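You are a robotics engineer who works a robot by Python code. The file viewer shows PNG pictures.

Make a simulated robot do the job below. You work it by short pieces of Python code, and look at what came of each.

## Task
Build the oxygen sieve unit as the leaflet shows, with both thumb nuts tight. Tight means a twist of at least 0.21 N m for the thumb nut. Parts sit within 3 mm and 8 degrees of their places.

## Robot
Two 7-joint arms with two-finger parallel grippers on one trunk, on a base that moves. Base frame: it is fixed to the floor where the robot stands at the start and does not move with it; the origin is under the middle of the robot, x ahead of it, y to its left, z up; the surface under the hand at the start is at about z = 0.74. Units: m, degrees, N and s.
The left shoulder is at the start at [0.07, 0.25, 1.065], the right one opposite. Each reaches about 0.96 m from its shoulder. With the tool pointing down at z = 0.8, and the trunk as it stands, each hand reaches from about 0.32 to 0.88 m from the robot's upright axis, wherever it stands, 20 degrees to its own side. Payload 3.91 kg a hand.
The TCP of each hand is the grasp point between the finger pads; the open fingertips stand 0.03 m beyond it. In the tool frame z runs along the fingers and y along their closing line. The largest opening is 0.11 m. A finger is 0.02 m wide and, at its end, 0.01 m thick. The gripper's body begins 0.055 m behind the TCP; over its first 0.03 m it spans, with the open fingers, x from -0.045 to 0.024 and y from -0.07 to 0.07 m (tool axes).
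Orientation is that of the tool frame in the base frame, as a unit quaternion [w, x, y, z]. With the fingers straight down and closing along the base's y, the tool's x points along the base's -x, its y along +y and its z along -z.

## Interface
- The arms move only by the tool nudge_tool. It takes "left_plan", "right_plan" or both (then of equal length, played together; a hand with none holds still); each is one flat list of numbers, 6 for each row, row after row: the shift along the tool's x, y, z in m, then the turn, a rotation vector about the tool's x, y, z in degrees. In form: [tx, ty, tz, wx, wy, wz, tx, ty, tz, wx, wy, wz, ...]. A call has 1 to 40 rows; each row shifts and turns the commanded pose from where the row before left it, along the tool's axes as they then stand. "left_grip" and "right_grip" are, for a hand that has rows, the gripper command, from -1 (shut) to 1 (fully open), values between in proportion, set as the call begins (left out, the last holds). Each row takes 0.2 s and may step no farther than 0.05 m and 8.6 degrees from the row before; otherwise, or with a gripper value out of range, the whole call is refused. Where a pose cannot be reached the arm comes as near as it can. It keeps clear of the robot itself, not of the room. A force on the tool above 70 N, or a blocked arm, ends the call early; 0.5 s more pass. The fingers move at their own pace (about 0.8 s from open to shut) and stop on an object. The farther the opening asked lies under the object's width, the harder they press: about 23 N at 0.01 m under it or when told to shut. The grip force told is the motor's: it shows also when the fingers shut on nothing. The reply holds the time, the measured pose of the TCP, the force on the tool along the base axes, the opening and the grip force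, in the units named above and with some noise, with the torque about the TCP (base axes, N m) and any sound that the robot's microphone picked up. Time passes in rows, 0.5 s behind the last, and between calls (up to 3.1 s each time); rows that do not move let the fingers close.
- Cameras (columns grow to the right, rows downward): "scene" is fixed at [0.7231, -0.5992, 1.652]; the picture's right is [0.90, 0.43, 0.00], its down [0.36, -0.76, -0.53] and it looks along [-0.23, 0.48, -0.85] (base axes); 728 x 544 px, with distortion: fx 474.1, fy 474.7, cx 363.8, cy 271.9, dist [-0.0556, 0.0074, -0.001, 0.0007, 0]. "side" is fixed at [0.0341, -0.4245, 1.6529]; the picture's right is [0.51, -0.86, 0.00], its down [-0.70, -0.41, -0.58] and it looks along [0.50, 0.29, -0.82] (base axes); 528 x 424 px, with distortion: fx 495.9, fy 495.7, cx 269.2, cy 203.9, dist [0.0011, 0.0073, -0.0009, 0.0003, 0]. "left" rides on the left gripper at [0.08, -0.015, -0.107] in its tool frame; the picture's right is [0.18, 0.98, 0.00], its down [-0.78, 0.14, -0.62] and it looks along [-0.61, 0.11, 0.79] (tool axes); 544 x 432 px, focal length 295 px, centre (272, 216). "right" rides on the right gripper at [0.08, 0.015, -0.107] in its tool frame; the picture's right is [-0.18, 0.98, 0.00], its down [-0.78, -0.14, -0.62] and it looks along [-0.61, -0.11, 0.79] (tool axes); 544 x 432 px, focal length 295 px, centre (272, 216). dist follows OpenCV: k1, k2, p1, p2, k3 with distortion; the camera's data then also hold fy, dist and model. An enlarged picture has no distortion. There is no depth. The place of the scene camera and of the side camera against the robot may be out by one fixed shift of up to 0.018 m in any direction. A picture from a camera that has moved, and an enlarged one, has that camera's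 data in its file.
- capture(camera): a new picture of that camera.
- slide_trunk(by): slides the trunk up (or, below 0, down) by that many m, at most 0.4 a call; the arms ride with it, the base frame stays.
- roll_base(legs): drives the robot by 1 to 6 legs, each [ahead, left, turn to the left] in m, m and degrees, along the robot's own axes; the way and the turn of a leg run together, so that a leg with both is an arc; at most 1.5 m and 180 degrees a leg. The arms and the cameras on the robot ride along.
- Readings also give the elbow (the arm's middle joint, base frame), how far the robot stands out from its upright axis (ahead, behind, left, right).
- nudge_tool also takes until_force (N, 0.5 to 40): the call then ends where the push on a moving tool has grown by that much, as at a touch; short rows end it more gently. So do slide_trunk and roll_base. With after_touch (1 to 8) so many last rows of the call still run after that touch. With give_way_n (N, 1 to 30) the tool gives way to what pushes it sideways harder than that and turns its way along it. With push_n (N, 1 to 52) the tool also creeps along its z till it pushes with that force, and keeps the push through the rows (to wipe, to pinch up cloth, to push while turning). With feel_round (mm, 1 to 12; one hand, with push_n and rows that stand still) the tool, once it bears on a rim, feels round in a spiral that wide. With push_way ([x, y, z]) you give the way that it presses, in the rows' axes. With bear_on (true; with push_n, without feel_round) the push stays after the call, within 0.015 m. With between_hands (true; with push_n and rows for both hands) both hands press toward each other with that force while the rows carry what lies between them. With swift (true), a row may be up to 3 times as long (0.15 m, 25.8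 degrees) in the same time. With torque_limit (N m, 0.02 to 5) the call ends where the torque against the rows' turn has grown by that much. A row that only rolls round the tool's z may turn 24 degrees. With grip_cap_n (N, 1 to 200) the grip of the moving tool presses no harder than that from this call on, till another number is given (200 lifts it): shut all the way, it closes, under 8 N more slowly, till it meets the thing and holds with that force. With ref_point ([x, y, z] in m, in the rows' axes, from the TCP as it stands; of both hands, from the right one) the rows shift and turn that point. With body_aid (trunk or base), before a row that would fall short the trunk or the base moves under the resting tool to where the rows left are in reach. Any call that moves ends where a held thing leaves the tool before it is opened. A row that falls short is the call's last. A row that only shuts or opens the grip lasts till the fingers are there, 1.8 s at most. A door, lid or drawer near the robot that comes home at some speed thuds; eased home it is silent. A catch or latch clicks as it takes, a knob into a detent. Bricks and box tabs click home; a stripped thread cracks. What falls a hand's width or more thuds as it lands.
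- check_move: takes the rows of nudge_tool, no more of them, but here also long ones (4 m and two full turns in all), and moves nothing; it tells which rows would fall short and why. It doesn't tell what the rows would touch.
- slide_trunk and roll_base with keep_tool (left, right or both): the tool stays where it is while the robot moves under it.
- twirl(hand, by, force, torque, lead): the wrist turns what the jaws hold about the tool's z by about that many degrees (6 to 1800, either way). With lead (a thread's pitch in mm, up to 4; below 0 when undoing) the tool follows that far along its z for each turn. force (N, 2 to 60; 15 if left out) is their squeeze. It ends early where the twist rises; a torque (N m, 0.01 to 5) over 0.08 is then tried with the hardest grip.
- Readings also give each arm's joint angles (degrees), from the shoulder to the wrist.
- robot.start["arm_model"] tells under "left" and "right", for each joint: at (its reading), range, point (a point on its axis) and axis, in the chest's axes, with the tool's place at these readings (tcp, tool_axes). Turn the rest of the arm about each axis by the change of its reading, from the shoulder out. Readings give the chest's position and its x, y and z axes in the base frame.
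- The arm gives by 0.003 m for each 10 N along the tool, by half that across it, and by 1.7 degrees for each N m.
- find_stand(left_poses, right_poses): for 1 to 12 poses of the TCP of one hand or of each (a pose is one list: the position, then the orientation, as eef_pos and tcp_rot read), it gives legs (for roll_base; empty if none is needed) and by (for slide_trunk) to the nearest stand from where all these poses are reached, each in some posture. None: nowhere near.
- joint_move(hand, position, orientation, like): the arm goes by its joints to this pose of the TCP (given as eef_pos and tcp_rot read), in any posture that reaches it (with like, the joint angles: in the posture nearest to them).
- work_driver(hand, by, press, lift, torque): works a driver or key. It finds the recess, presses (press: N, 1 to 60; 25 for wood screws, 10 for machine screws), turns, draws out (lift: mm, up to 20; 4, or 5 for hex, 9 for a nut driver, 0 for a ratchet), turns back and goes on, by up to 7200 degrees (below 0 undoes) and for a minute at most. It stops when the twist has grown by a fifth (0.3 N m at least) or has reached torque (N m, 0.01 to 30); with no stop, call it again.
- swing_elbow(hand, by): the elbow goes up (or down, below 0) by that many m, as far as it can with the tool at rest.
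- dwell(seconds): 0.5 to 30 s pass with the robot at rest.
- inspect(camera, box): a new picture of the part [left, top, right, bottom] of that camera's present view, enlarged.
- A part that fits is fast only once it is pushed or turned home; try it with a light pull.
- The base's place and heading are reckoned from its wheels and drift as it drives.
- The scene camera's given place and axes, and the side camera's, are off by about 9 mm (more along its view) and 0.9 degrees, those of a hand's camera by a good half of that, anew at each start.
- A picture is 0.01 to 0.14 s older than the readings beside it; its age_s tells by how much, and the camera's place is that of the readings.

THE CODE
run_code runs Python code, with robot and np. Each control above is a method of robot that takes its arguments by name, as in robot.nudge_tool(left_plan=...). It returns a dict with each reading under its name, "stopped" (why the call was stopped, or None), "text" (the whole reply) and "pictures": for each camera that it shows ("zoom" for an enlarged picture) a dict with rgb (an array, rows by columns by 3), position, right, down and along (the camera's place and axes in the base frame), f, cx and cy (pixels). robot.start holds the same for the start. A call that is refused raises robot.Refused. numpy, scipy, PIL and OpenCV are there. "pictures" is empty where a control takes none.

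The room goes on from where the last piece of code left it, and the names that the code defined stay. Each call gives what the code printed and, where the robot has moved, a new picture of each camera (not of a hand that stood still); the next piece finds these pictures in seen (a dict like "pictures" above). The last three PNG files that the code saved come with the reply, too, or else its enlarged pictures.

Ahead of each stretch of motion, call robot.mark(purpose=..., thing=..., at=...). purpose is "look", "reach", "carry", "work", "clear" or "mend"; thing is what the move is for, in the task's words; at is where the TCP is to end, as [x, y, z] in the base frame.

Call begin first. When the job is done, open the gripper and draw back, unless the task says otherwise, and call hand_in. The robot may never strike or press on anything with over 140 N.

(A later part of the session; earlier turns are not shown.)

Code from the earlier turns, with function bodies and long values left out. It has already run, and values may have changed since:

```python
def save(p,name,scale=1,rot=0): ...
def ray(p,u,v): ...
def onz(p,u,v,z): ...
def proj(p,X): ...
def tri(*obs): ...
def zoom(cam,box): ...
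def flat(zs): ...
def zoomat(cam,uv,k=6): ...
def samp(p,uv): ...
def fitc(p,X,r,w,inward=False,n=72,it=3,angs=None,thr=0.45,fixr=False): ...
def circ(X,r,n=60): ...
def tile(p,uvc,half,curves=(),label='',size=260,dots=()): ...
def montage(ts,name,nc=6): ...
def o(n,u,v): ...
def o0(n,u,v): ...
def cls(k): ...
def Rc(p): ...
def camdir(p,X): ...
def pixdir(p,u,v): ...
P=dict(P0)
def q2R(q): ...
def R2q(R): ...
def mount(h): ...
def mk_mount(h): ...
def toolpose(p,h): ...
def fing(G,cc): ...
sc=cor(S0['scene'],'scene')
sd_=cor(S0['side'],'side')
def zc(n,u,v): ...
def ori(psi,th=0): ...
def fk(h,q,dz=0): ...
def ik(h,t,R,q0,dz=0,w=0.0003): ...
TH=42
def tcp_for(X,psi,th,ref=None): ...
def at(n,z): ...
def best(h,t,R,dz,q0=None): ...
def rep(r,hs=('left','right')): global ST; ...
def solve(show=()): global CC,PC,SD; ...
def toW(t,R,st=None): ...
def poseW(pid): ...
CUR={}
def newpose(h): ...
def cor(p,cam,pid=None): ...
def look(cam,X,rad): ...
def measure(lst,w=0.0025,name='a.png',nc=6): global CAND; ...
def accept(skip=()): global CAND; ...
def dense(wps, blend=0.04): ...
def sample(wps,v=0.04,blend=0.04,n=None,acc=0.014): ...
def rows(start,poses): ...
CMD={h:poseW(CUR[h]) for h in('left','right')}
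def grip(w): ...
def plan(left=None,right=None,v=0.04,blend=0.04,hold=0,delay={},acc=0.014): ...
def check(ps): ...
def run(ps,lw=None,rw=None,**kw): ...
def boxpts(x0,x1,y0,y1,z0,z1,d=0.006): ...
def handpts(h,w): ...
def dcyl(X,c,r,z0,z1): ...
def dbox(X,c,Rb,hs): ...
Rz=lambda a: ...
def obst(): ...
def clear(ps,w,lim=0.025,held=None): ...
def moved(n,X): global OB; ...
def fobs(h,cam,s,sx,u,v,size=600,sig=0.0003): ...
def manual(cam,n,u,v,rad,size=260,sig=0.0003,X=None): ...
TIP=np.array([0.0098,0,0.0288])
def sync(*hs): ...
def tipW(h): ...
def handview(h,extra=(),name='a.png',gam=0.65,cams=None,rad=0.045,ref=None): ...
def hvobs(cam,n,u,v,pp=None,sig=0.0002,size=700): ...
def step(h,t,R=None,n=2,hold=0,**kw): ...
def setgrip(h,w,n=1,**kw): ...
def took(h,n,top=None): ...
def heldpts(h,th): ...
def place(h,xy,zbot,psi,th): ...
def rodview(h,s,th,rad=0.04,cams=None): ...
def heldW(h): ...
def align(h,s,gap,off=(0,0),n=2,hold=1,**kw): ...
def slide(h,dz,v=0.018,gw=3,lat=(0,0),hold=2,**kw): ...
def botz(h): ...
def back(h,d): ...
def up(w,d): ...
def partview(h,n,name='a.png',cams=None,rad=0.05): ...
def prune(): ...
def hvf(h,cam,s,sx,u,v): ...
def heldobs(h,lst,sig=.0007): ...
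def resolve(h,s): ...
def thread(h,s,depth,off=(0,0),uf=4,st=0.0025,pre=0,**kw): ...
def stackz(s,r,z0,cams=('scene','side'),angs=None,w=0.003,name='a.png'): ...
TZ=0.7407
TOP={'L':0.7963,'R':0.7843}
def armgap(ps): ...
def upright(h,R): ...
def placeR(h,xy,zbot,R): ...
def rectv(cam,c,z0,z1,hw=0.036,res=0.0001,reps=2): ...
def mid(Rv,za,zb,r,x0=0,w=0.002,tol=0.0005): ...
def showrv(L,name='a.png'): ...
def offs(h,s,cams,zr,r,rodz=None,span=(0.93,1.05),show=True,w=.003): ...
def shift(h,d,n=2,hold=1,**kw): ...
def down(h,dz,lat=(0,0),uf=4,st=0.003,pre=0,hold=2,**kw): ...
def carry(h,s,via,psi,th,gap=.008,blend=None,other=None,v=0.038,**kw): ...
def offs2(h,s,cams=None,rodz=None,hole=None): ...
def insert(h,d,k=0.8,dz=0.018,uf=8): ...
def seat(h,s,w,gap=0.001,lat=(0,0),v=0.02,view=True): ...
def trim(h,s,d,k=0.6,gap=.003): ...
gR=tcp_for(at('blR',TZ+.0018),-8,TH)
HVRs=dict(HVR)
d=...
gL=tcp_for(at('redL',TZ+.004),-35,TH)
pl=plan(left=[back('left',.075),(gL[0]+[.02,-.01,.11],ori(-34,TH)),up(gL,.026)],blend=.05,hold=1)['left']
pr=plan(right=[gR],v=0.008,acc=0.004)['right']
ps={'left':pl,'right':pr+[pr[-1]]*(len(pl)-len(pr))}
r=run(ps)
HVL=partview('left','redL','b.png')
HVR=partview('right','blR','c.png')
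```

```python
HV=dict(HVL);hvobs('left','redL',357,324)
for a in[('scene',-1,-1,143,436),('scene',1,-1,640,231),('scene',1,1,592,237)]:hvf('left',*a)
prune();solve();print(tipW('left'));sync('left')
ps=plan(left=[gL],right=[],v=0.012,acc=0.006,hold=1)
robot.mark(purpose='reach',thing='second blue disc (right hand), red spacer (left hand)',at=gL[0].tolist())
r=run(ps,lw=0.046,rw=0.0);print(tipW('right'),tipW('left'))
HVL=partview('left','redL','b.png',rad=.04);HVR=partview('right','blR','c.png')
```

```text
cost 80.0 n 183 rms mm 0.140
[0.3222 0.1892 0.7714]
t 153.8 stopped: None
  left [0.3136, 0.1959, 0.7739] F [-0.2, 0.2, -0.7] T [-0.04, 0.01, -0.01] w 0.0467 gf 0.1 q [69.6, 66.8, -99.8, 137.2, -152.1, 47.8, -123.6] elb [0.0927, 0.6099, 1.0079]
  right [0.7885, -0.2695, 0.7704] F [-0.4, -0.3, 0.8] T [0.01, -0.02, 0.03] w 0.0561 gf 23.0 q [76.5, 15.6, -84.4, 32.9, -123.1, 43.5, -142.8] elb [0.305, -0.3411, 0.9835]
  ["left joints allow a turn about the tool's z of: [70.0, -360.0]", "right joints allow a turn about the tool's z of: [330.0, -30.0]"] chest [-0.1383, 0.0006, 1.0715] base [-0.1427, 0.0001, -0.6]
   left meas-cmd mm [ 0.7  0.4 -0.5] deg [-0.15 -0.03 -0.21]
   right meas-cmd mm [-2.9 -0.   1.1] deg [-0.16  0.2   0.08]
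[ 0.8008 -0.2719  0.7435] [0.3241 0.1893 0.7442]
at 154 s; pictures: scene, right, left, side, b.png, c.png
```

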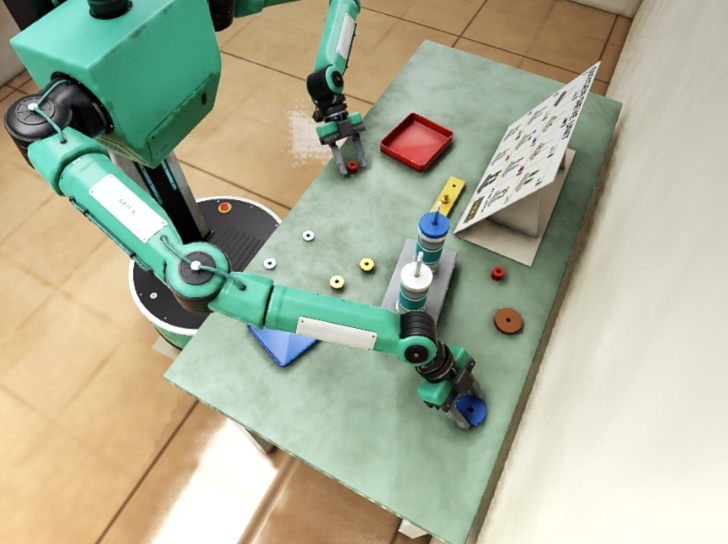

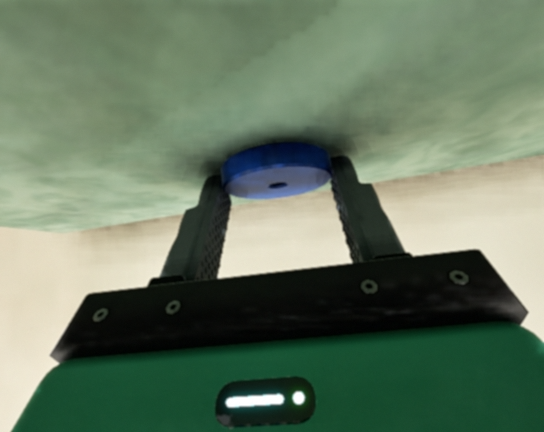

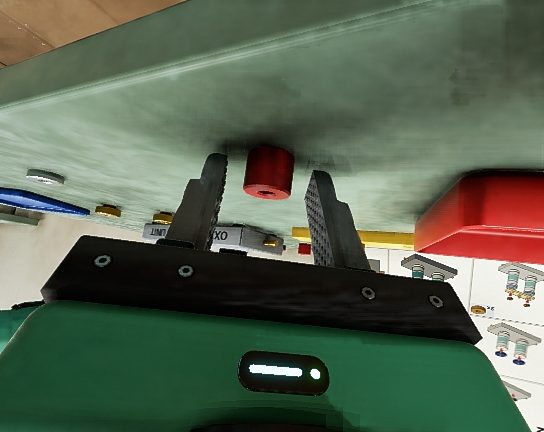

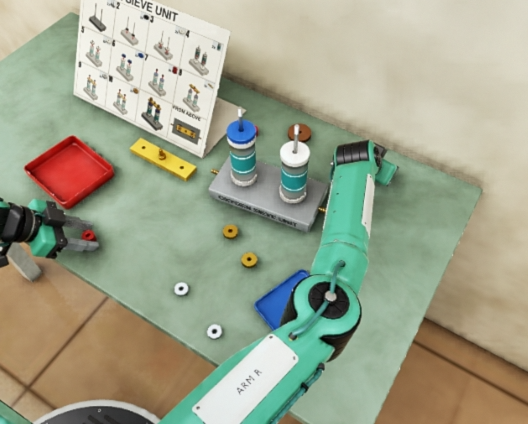

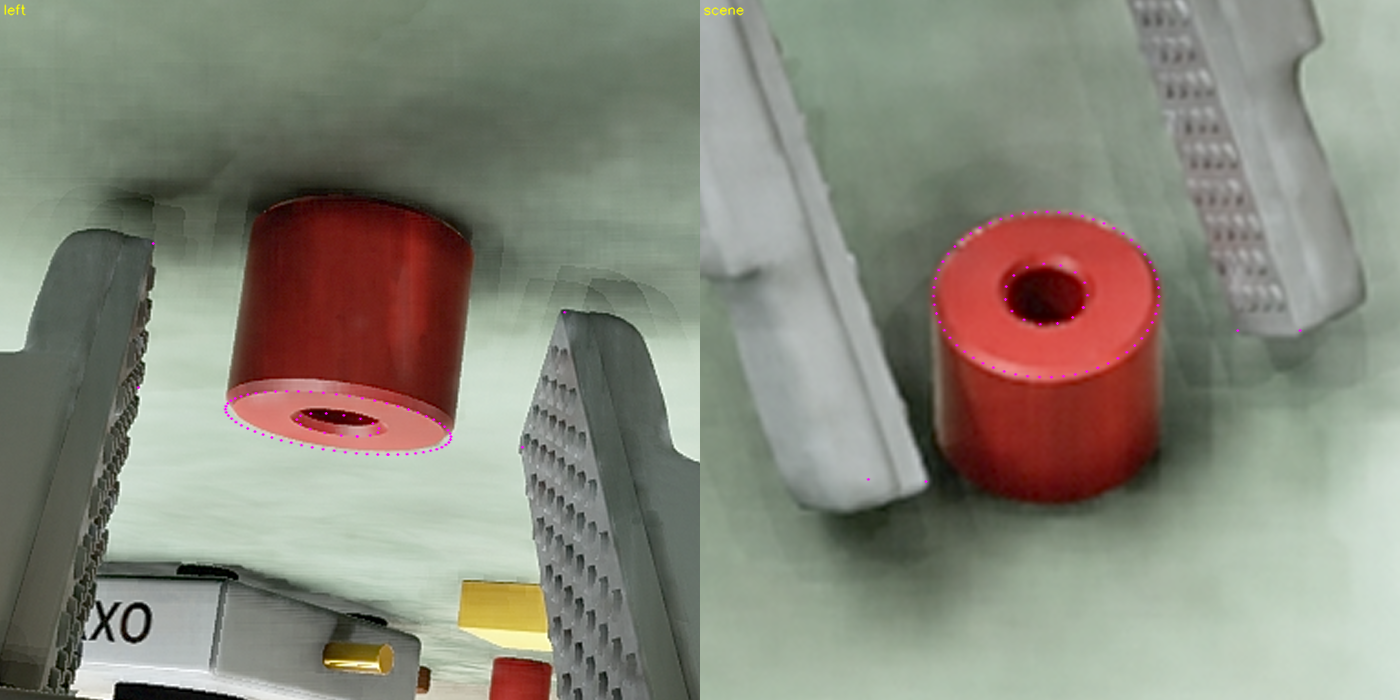

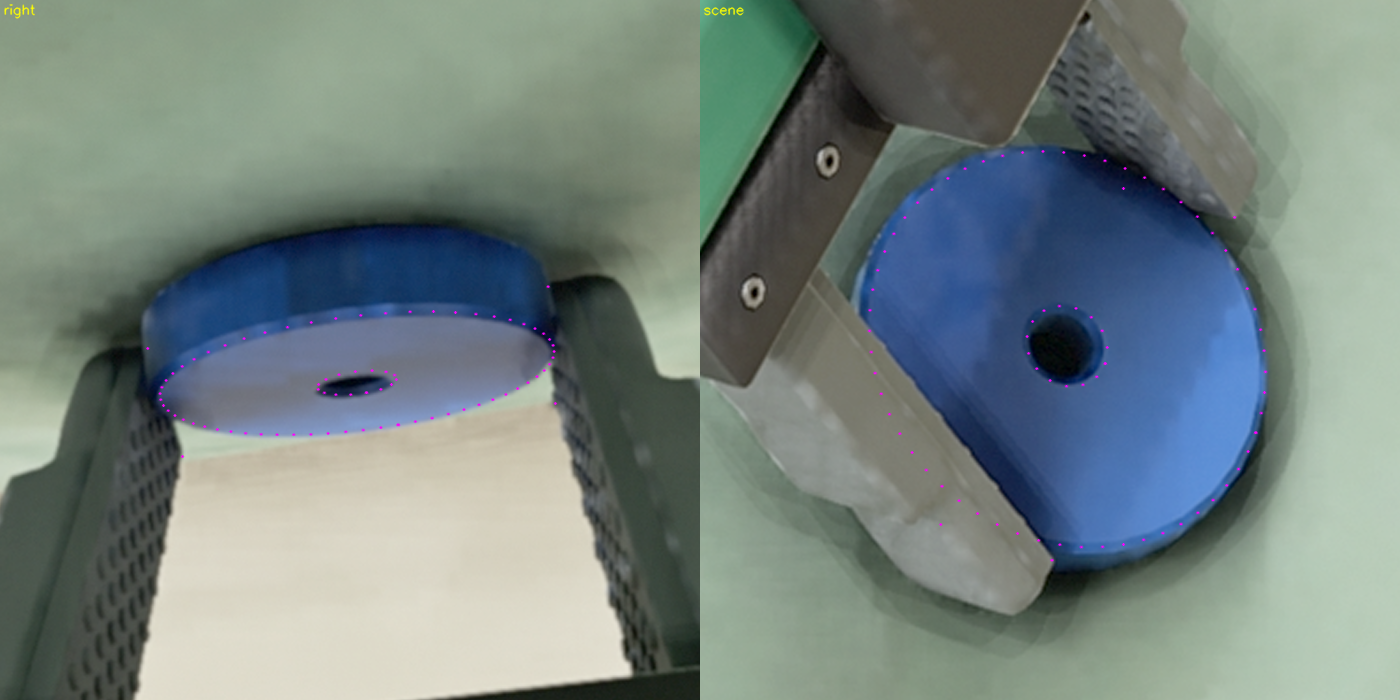

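```python
took('right','blR',P['blR']+[-.0005,0,0.0003]);sync('right')
via=lambda c0,e:[(c0[0]+[-.015,-.005,.11],c0[1]),(e[0]+[.035,-.11,.028],ori(0,TH))]
e=place('right',P['rodRtop'],1.0,6,TH)
clear({'right':sample([CMD['right']]+via(CMD['right'],e)+[up(e,.024)],.038,.06)},.056,lim=.04)
r=carry('right','R',via,6,TH,gap=.006,other=[CMD['left']],lw=0.0)
HVL=partview('left','redL','b.png',rad=.04)
d=offs2('right','R')
```

```text
held top in tool [0.0017 0.     0.0235]
clear right ['fing-table 1.7', 'fing-rodR 35.3', 'body-table 33.0', 'body-stackR 23.1', 'body-base 17.4']
clear right ['fing-table 1.7', 'body-stackR 23.1', 'body-base 17.4', 'held-table 0.2']
hands apart 0.4
rows [20, 20] every row is in reach
t 157.9 stopped: None
  right [0.6019, -0.1408, 1.025] F [-0.3, 0.2, -1.0] T [0.04, 0.0, -0.01] w 0.0561 gf 22.7 q [94.9, 33.5, -81.6, 91.9, -119.1, 75.1, -125.9] elb [0.2662, -0.454, 1.0969]
  left [0.3138, 0.1955, 0.7744] F [-0.3, 0.5, 0.1] T [-0.01, -0.03, 0.0] w 0.0245 gf 23.0 q [70.5, 67.0, -99.6, 137.6, -150.6, 48.1, -124.1] elb [0.0953, 0.6079, 1.0051]
  ["left joints allow a turn about the tool's z of: [70.0, -360.0]", "right joints allow a turn about the tool's z of: [330.0, -50.0]"] chest [-0.14, 0.0005, 1.065] base [-0.1427, 0.0001, -0.6]
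   right meas-cmd mm [ 0.2 -0.2 -2. ] deg [ 0.05  0.06 -0.04]
   left meas-cmd mm [ 0.1 -1.4 -0.1] deg [-0.07  0.21 -0.17]
  right rod 0.56 r 3.85 (26) part 0.28 r 29.04 (9) pred 0.24
  scene rod 0.00 r 0.00 (0) part -0.60 r 5.78 (48) pred 0.10
part-rod mm [-0.6725  0.2641] res [0. 0.] gap 4.021167328878583
at 158 s; pictures: scene, right, left, side, b.png, a.png
```

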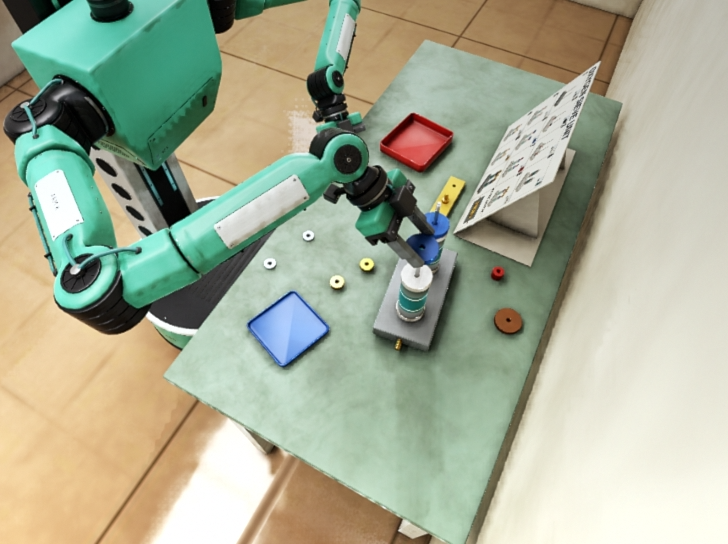

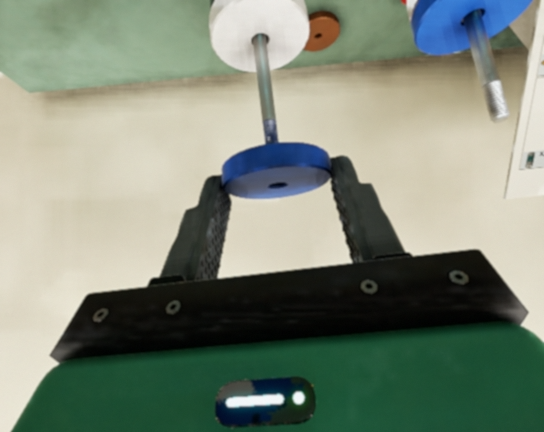

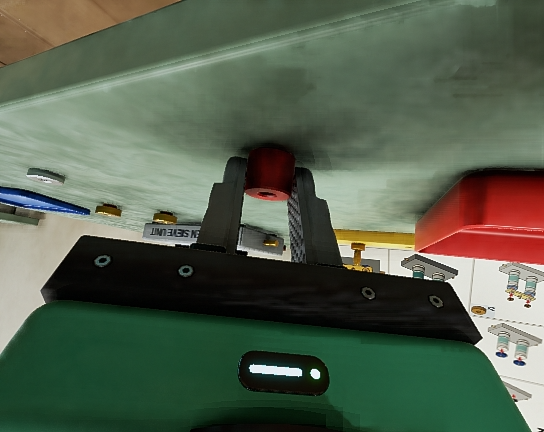

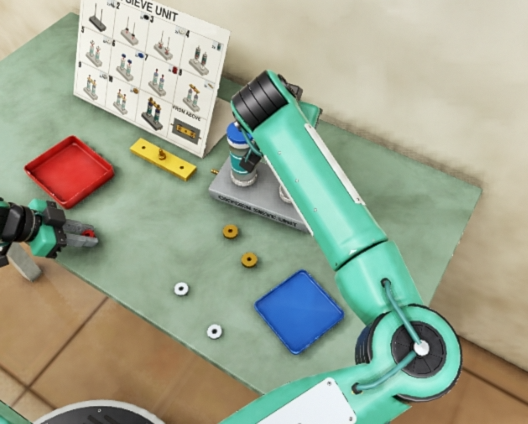

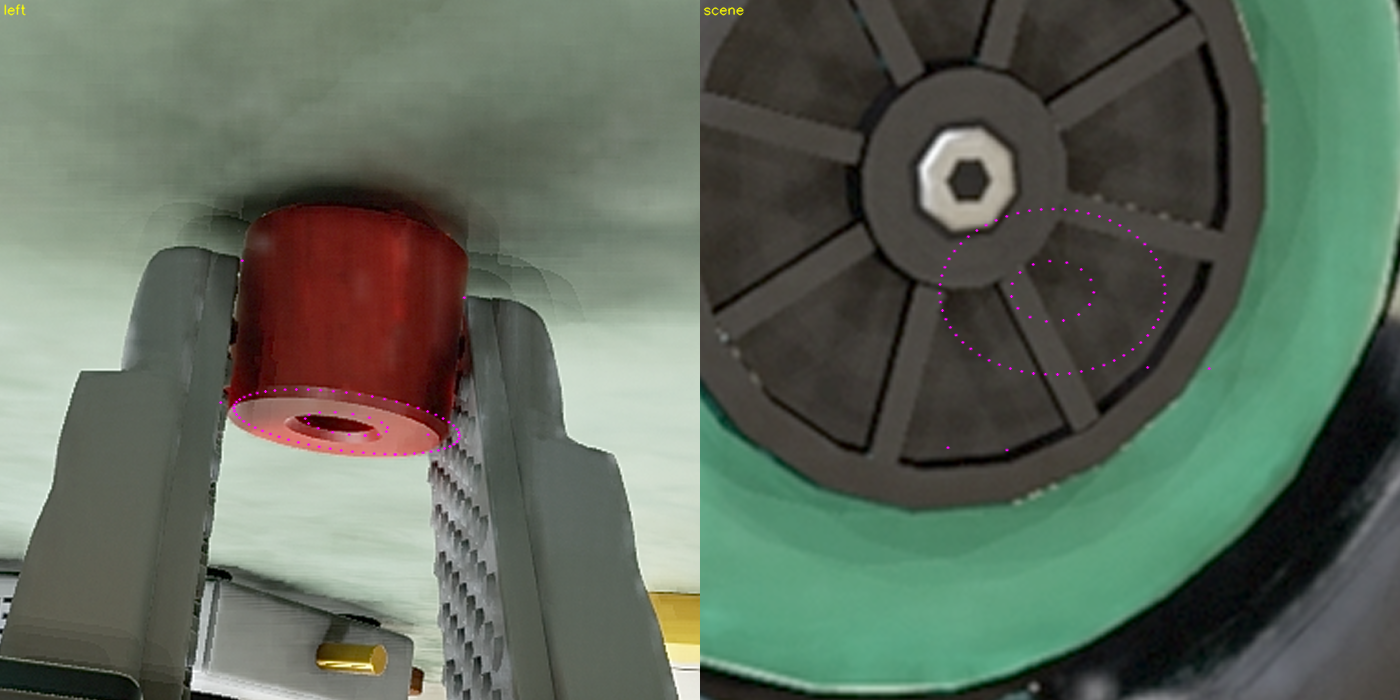

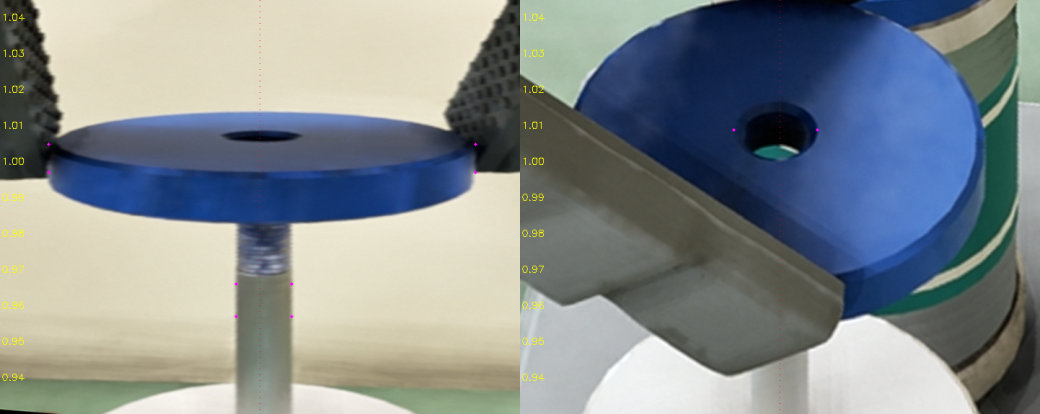

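```python
took('left','redL',P['redL']+[0,0,0.0003]);sync('right')
r=insert('right',d*[1,0.3],dz=0.02)
if not r['stopped']: seat('right','R',0.078)
else: d=offs2('right','R')
```

```text
held top in tool [-0.0014  0.      0.0149]
t 159.7 stopped: None
  right [0.6034, -0.1427, 1.0064] F [0.6, -0.6, -0.7] T [0.0, -0.01, -0.01] w 0.0561 gf 23.3 q [93.4, 33.9, -82.3, 92.5, -120.6, 73.8, -125.1] elb [0.2664, -0.4594, 1.0871]
  ["right joints allow a turn about the tool's z of: [330.0, -50.0]"] chest [-0.14, 0.0005, 1.065] base [-0.1427, 0.0001, -0.6]
   right meas-cmd mm [-0.8 -0.1  0.8] deg [-0.02 -0.09  0.12]
gap -0.015162748400948778
clear right ['fing-rodR 23.7', 'fing-stackR 2.0']
t 161.3 stopped: None
  right [0.6035, -0.1421, 0.9497] F [0.2, 0.0, -0.3] T [0.0, 0.0, -0.01] w 0.0561 gf 22.7 q [89.0, 34.4, -84.5, 93.7, -125.2, 70.1, -122.4] elb [0.2707, -0.4645, 1.0609]
  ["right joints allow a turn about the tool's z of: [330.0, -60.0]"] chest [-0.14, 0.0005, 1.065] base [-0.1427, 0.0001, -0.6]
   right meas-cmd mm [-0.4  1.   0.6] deg [-0.04 -0.11  0.1 ]
gap 0.001172197479088366 [ 0.0003  0.0007 -0.0598]
t 161.9 stopped: None
  right [0.6036, -0.142, 0.9499] F [-0.7, -0.3, -0.2] T [0.01, 0.0, 0.0] w 0.0779 gf 0.0 q [89.1, 34.4, -84.5, 93.6, -125.1, 70.2, -122.5] elb [0.2707, -0.4645, 1.0609]
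  ["right joints allow a turn about the tool's z of: [330.0, -60.0]"] chest [-0.1401, 0.0005, 1.065] base [-0.1427, 0.0001, -0.6]
   right meas-cmd mm [-0.2  1.1  0.6] deg [-0.08 -0.05  0.1 ]
at 162 s; pictures: scene, right, side, a.png
```

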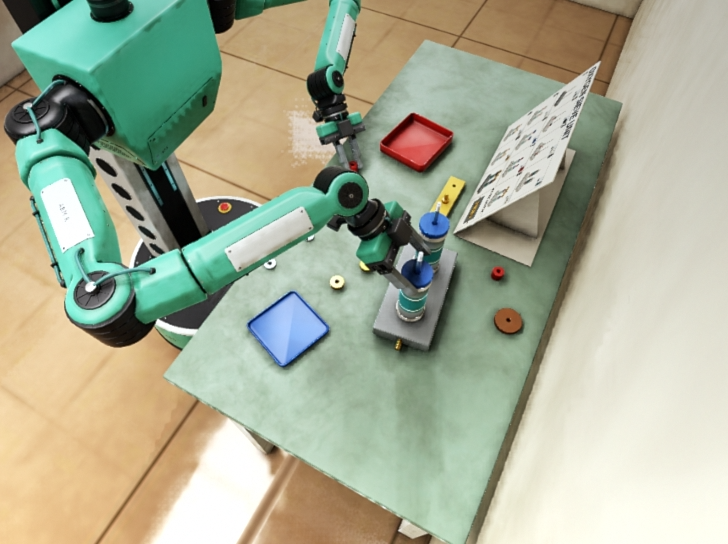

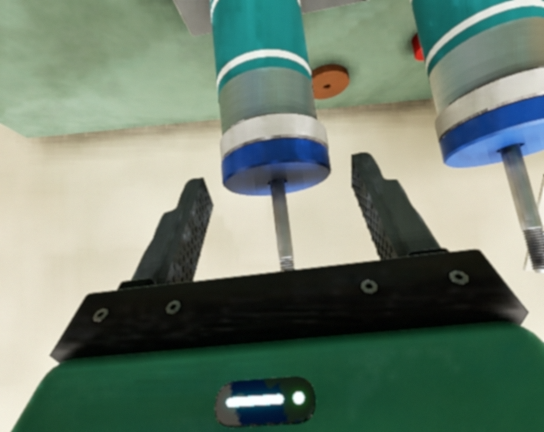

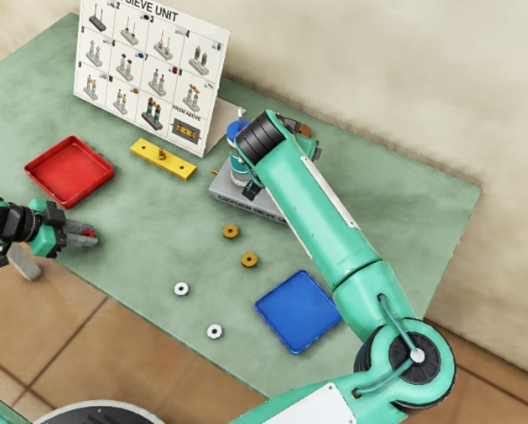

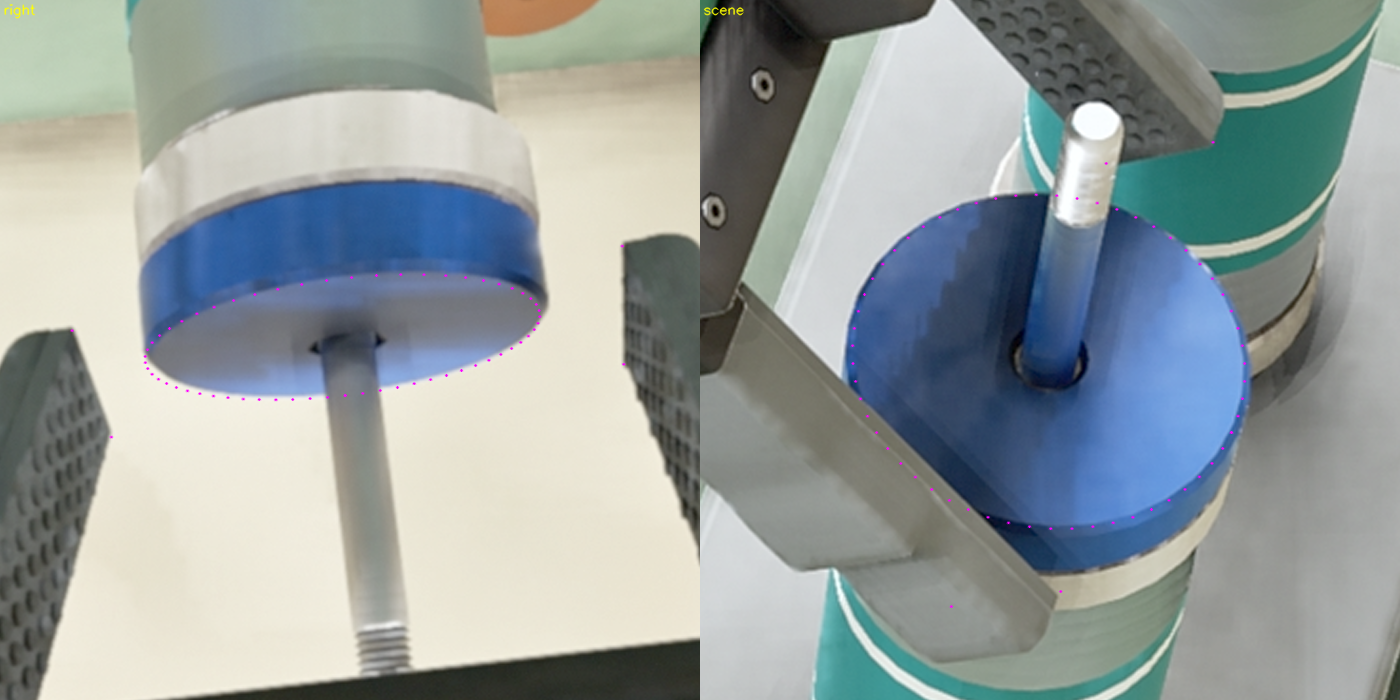

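```python
print(TOP)
for psi in(30,40,50):
    t,R=tcp_for(at('wa2',TZ+.001),psi,TH);q,m,e=best('right',t+[.1435,0,0],R,0);print('wa2',psi,q.round(),round(m),e-[.1435,0,0])
def armpts(h,q,dx,dz):
    _,_,pts=fk(h,q,dz);pts=pts+[dx,0,0];return pts
O=obst()
for dx,dz in((0.0,0.1),(0.03,0.1),(0.03,0.16),(0.06,0.16)):
  for psi,th in((90,0),(90,8),(70,8),(60,10)):
    t,R=tcp_for(at('redF',TZ+.004),psi,th,np.array([0,0,.0288]));q,m,e=best('left',t-[dx,0,0],R,dz,np.array([80,10,-95,45,-90,80,-50.]))
    pts=armpts('left',q,dx,dz);seg=np.linspace(pts[3],pts[5],40);F_,B_=handpts('left',.044);X=t+np.vstack([F_,B_])@R.T
    print(dx,dz,psi,th,q.round(),round(m),'elb',pts[3].round(2),'axis-rodL %.3f axis-leaf %.3f | hand-leaf %.3f hand-stackL %.3f'%(O['rodL'](seg).min(),O['leaflet'](seg).min(),O['leaflet'](X).min(),O['stackL'](X).min()))
# chest front and leaflet edge
print(tri((sc,272,92),(sd_,10,10)) if False else '')
a=zoom('scene',[440,170,560,290]);save(a,'a.png',1.3)
```

```text
{'L': 0.9301, 'R': 0.9301}
wa2 30 [  59.   60.  -93.  143. -160.   63. -114.] 1 [ 0.1132 -0.5877  0.9538]
wa2 40 [  58.   64.  -90.  141. -153.   54. -128.] 3 [ 0.0931 -0.6003  0.9611]
wa2 50 [  73.   65. -104.  139. -146.   42. -137.] 5 [ 0.1021 -0.6063  1.0056]
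0.0 0.1 90 0 [  82.   -1. -118.   36.  -71.   67.  -55.] 22 elb [0.46 0.23 1.1 ] axis-rodL 0.134 axis-leaf 0.051 | hand-leaf -0.000 hand-stackL 0.061
0.0 0.1 90 8 [  79.   -5. -113.   30.  -83.   75.  -53.] 18 elb [0.46 0.19 1.08] axis-rodL 0.107 axis-leaf 0.076 | hand-leaf 0.027 hand-stackL 0.054
0.0 0.1 70 8 [  82.   -3. -118.   36.  -80.   70.  -69.] 20 elb [0.46 0.21 1.1 ] axis-rodL 0.108 axis-leaf 0.078 | hand-leaf 0.024 hand-stackL 0.056
0.0 0.1 60 10 [  82.   -2. -117.   39.  -84.   69.  -76.] 21 elb [0.46 0.22 1.1 ] axis-rodL 0.103 axis-leaf 0.084 | hand-leaf 0.021 hand-stackL 0.049
0.03 0.1 90 0 [  82.    5. -111.   49.  -82.   68.  -46.] 28 elb [0.5  0.27 1.1 ] axis-rodL 0.146 axis-leaf 0.046 | hand-leaf -0.000 hand-stackL 0.061
0.03 0.1 90 8 [  82.    1. -114.   45.  -84.   73.  -44.] 24 elb [0.5  0.24 1.1 ] axis-rodL 0.122 axis-leaf 0.070 | hand-leaf 0.027 hand-stackL 0.054
0.03 0.1 70 8 [  82.    3. -112.   49.  -89.   71.  -61.] 26 elb [0.5  0.25 1.1 ] axis-rodL 0.121 axis-leaf 0.072 | hand-leaf 0.024 hand-stackL 0.056
0.03 0.1 60 10 [  82.    3. -112.   51.  -92.   71.  -68.] 26 elb [0.5  0.25 1.1 ] axis-rodL 0.114 axis-leaf 0.078 | hand-leaf 0.021 hand-stackL 0.049
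0.03 0.16 90 0 [  80.   -0. -125.   40.  -69.   60.  -52.] 22 elb [0.49 0.23 1.14] axis-rodL 0.139 axis-leaf 0.050 | hand-leaf -0.000 hand-stackL 0.061
0.03 0.16 90 8 [  77.   -4. -122.   35.  -78.   67.  -49.] 19 elb [0.49 0.2  1.13] axis-rodL 0.115 axis-leaf 0.075 | hand-leaf 0.027 hand-stackL 0.054
0.03 0.16 70 8 [  80.   -3. -126.   40.  -77.   63.  -65.] 20 elb [0.49 0.21 1.14] axis-rodL 0.114 axis-leaf 0.077 | hand-leaf 0.024 hand-stackL 0.056
0.03 0.16 60 10 [  80.   -2. -124.   43.  -82.   62.  -71.] 21 elb [0.49 0.22 1.14] axis-rodL 0.108 axis-leaf 0.083 | hand-leaf 0.021 hand-stackL 0.049
0.06 0.16 90 0 [  79.    5. -118.   52.  -80.   61.  -43.] 28 elb [0.52 0.27 1.14] axis-rodL 0.149 axis-leaf 0.046 | hand-leaf -0.000 hand-stackL 0.061
0.06 0.16 90 8 [  80.    0. -121.   48.  -82.   66.  -41.] 23 elb [0.52 0.23 1.14] axis-rodL 0.128 axis-leaf 0.069 | hand-leaf 0.027 hand-stackL 0.054
0.06 0.16 70 8 [  79.    2. -119.   52.  -87.   64.  -57.] 25 elb [0.52 0.25 1.14] axis-rodL 0.125 axis-leaf 0.072 | hand-leaf 0.024 hand-stackL 0.056
0.06 0.16 60 10 [  79.    3. -119.   54.  -91.   64.  -64.] 26 elb [0.52 0.25 1.14] axis-rodL 0.117 axis-leaf 0.078 | hand-leaf 0.021 hand-stackL 0.049
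at 162 s; pictures: a.png
```

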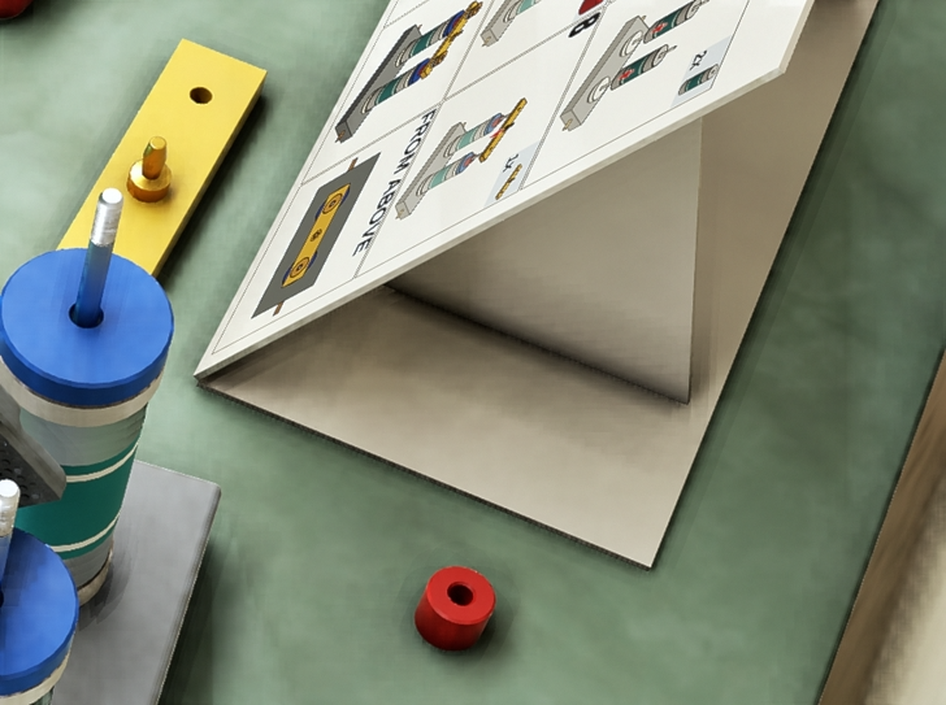

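```python
TIP0=np.array([0,0,0.0288])
def tcp_for(X,psi,th,ref=None):
    R=ori(psi,th)
    if ref is None: ref=TIP if th>20 else TIP0
    return np.array(X)-R@ref,R
def tipW(h):
    t,R=poseW(CUR[h]);return t+R@(TIP if R[2,2]>-0.94 else TIP0)
newpose('left');sync('left','right')
gR=tcp_for(at('wa2',TZ+.0012),-35,0)
pr=plan(right=[back('right',.075),(gR[0]+[.03,0,.11],ori(-30,6)),up(gR,.02)],blend=.05)['right']
clear({'right':pr},.078,lim=.03)
r=carry('left','L',lambda c0,e:[up(c0,.11),(e[0]+[-.085,.06,.026],ori(-28,TH))],-25,TH,gap=.006,other=pr)
HVR=partview('right','wa2','c.png')
d=offs2('left','L',cams=('left','scene'))
```

```text
clear right ['fing-table 20.0', 'fing-wa2 27.6', 'fing-stackR 8.3']
clear left ['fing-table 2.8', 'fing-rodL 11.9', 'held-table 0.4', 'held-rodL 11.2']
hands apart 0.14
rows [22, 22] every row is in reach
t 167.1 stopped: None
  left [0.5956, -0.0219, 1.0281] F [0.0, -0.2, 0.0] T [-0.01, -0.03, -0.03] w 0.0245 gf 23.1 q [98.5, 19.2, -86.3, 84.4, -111.9, 65.9, -134.3] elb [0.3103, 0.3626, 1.1229]
  right [0.2859, -0.1525, 0.7884] F [0.1, -0.1, -0.1] T [0.0, -0.04, -0.01] w 0.0779 gf 0.1 q [73.4, 44.2, -86.3, 127.4, -104.5, 90.8, -62.5] elb [0.2124, -0.5155, 0.9821]
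  ["left joints allow a turn about the tool's z of: [40.0, -340.0]", "right joints allow a turn about the tool's z of: [240.0, -110.0]"] chest [-0.1395, -0.0002, 1.0648] base [-0.1427, 0.0001, -0.6]
   left meas-cmd mm [-1.6  0.2  0.3] deg [ 0.1  -0.21  0.04]
   right meas-cmd mm [ 2.1  0.5 -0.5] deg [ 0.14 -0.06 -0.28]
  left rod 0.30 r 4.00 (35) part 0.50 r 13.15 (10) pred 0.34
  scene rod 0.00 r 0.00 (0) part -1.14 r 5.96 (315) pred -1.49
part-rod mm [-1.2089  0.2149] res [0. 0.] gap 6.299885890718615
at 167 s; pictures: scene, right, left, side, c.png, a.png
```

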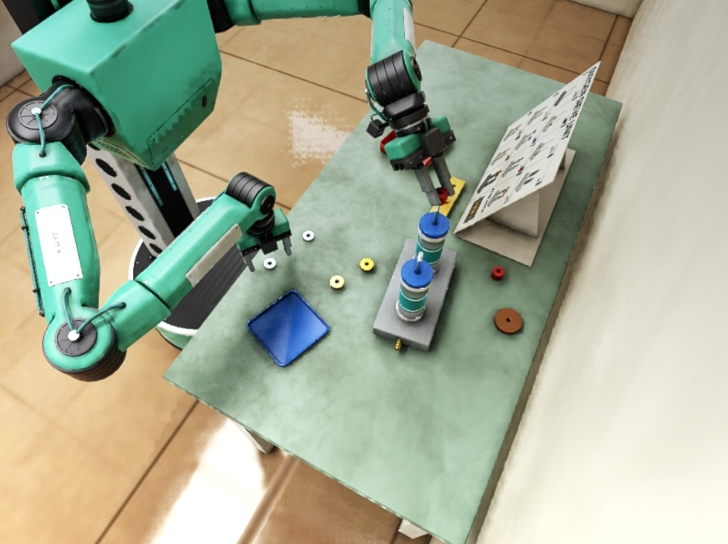

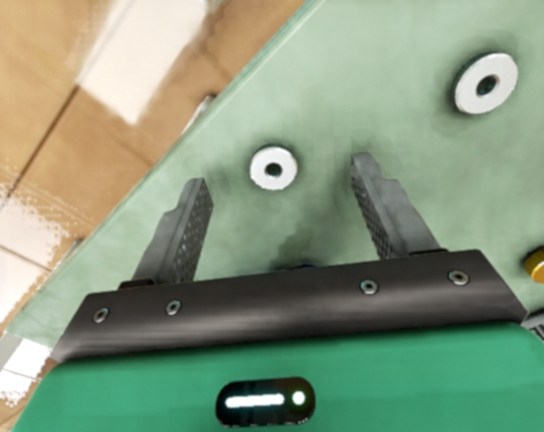

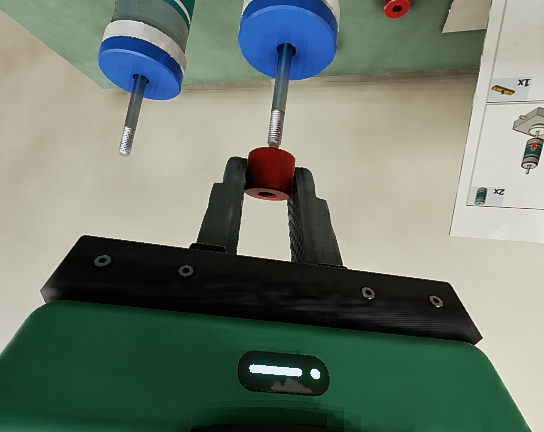

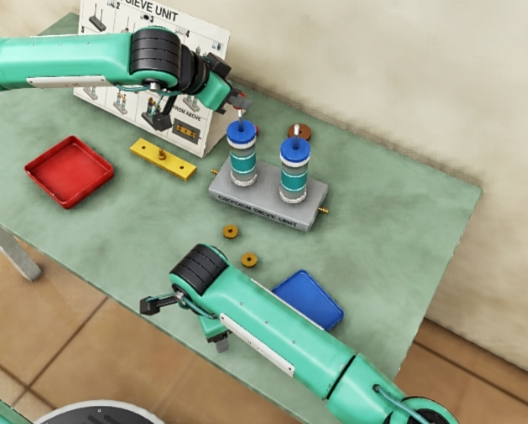

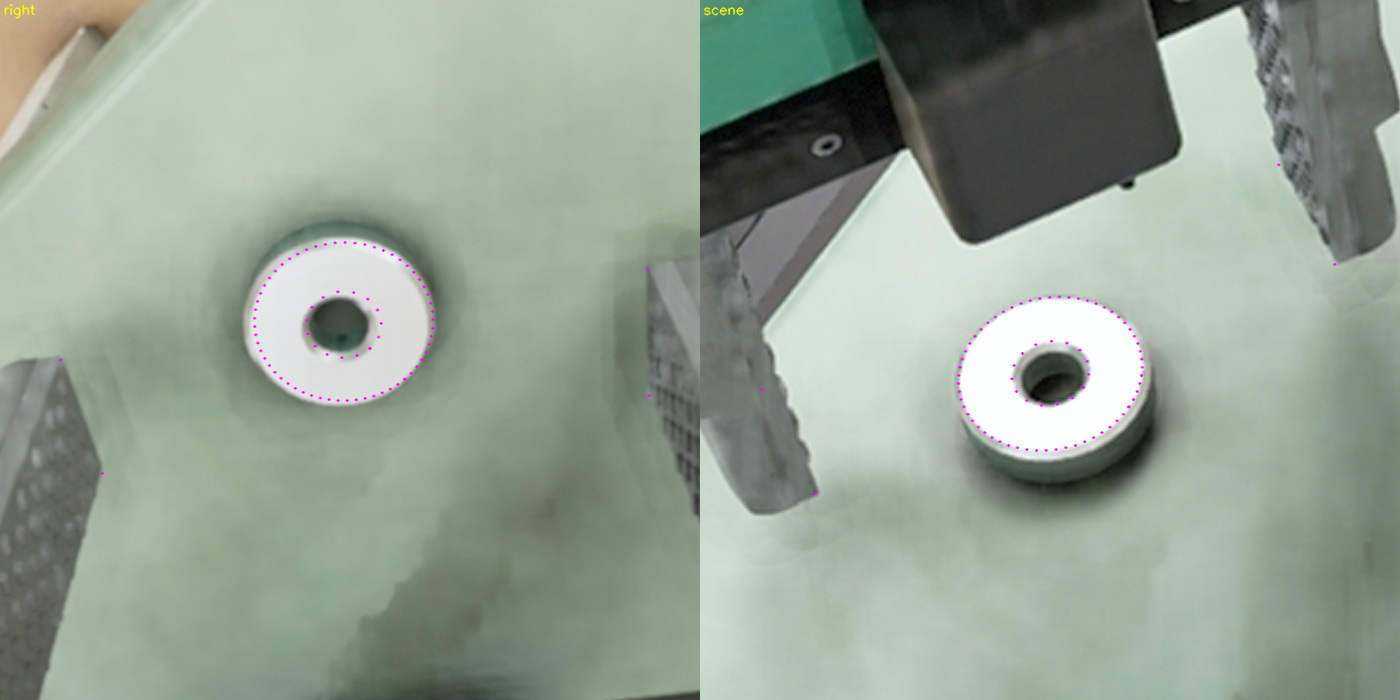

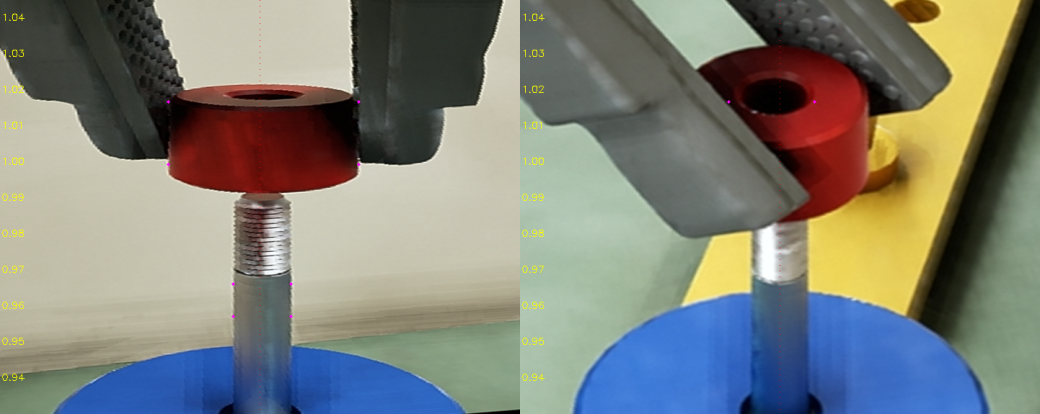

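```python
HVRs=dict(HVR);sync('left')
r=insert('left',np.array([-.00055,0]),dz=0.024)
if not r['stopped']: seat('left','L',0.044)
else: d=offs2('left','L')
```

```text
t 169.1 stopped: None
  left [0.5961, -0.0203, 1.0046] F [-0.7, -0.3, 0.1] T [0.0, 0.0, 0.02] w 0.0245 gf 22.7 q [96.8, 19.6, -87.4, 85.2, -113.8, 64.4, -133.2] elb [0.3083, 0.3615, 1.1101]
  ["left joints allow a turn about the tool's z of: [40.0, -340.0]"] chest [-0.1395, -0.0003, 1.0648] base [-0.1427, 0.0001, -0.6]
   left meas-cmd mm [ 0.2  0.5 -0.5] deg [0.01 0.03 0.06]
gap -0.018184459191878832
clear left ['fing-rodL 7.9', 'fing-stackL 3.6']
t 170.9 stopped: None
  left [0.5968, -0.0213, 0.9624] F [-0.7, 0.6, 0.1] T [0.01, 0.03, -0.01] w 0.0245 gf 22.9 q [93.7, 19.8, -89.2, 86.0, -117.3, 61.8, -131.2] elb [0.3086, 0.366, 1.0916]
  ["left joints allow a turn about the tool's z of: [40.0, -340.0]"] chest [-0.1395, -0.0004, 1.0648] base [-0.1427, 0.0001, -0.6]
   left meas-cmd mm [ 1.4  1.1 -0.8] deg [ 0.03 -0.04  0.05]
gap 0.0004572834617071475 [ 0.0003  0.0013 -0.0392]
t 171.5 stopped: None
  left [0.5965, -0.0214, 0.9621] F [0.7, -0.8, 0.0] T [0.0, -0.01, 0.04] w 0.0433 gf 0.0 q [93.7, 19.8, -89.2, 86.1, -117.3, 61.9, -131.2] elb [0.3086, 0.366, 1.0916]
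  ["left joints allow a turn about the tool's z of: [40.0, -340.0]"] chest [-0.1395, -0.0004, 1.0648] base [-0.1427, 0.0001, -0.6]
   left meas-cmd mm [ 1.1  1.1 -1.1] deg [0.07 0.02 0.06]
at 172 s; pictures: scene, left, side, a.png
```

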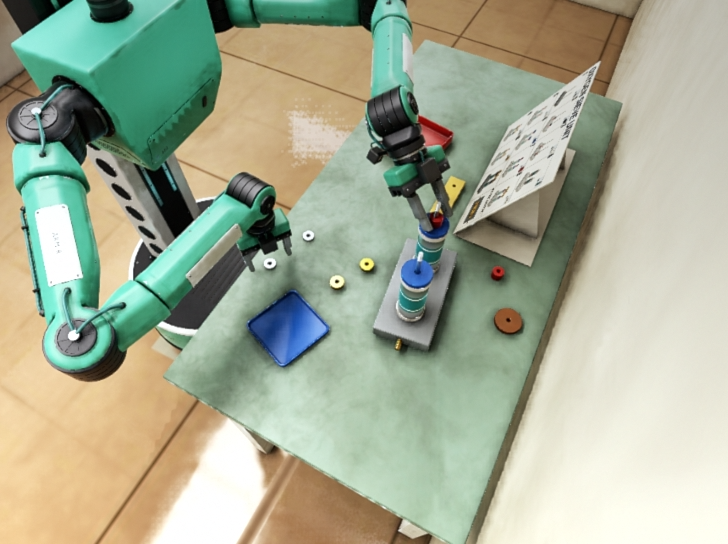

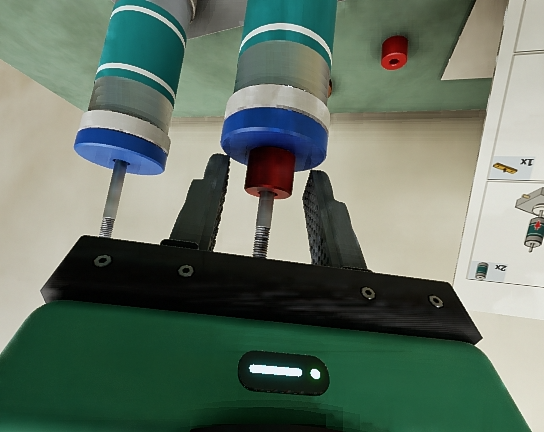

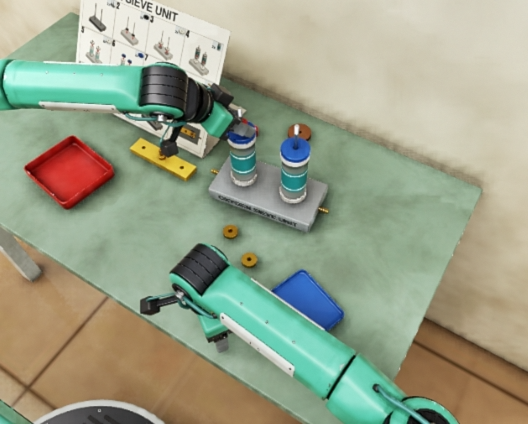

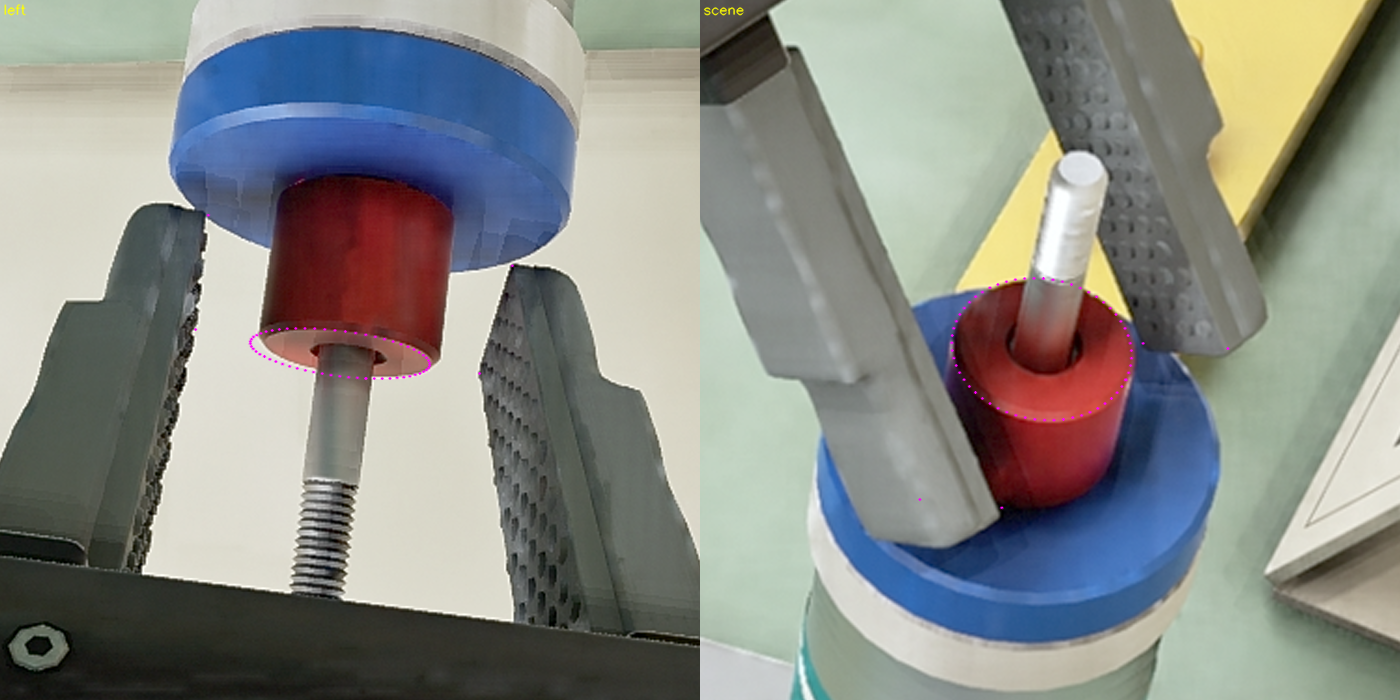

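```python
HV=dict(HVRs);hvobs('right','wa2',339,324)
for a in[('scene',-1,-1,119,493),('scene',1,-1,640,262)]:hvf('right',*a)
prune();solve();print(tipW('right'));sync('right','left')
gF=tcp_for(at('redF',TZ+.005),75,11)
RIDE=np.array([0.163,0,0.15])
wl=(np.array([gF[0][0]-RIDE[0]-.025,0.035,0.975]),gF[1])
pl=plan(left=[back('left',.05),wl],blend=.03)['left']
pr=plan(right=[gR],v=0.008,acc=0.004)['right'];ps={'left':pl,'right':pr+[pr[-1]]*(len(pl)-len(pr))}
clear(ps,.044,lim=.04);check(ps);print(wl[0])
```

```text
cost 80.8 n 186 rms mm 0.139
[ 0.2859 -0.1524  0.7616]
clear left ['fing-rodL 7.5', 'fing-stackL -9.2', 'body-rodL 34.2']
clear right ['fing-table 0.0', 'fing-wa2 6.9']
rows [19, 19] every row is in reach
[0.568 0.035 0.975]
at 172 s; pictures: scene, side
```

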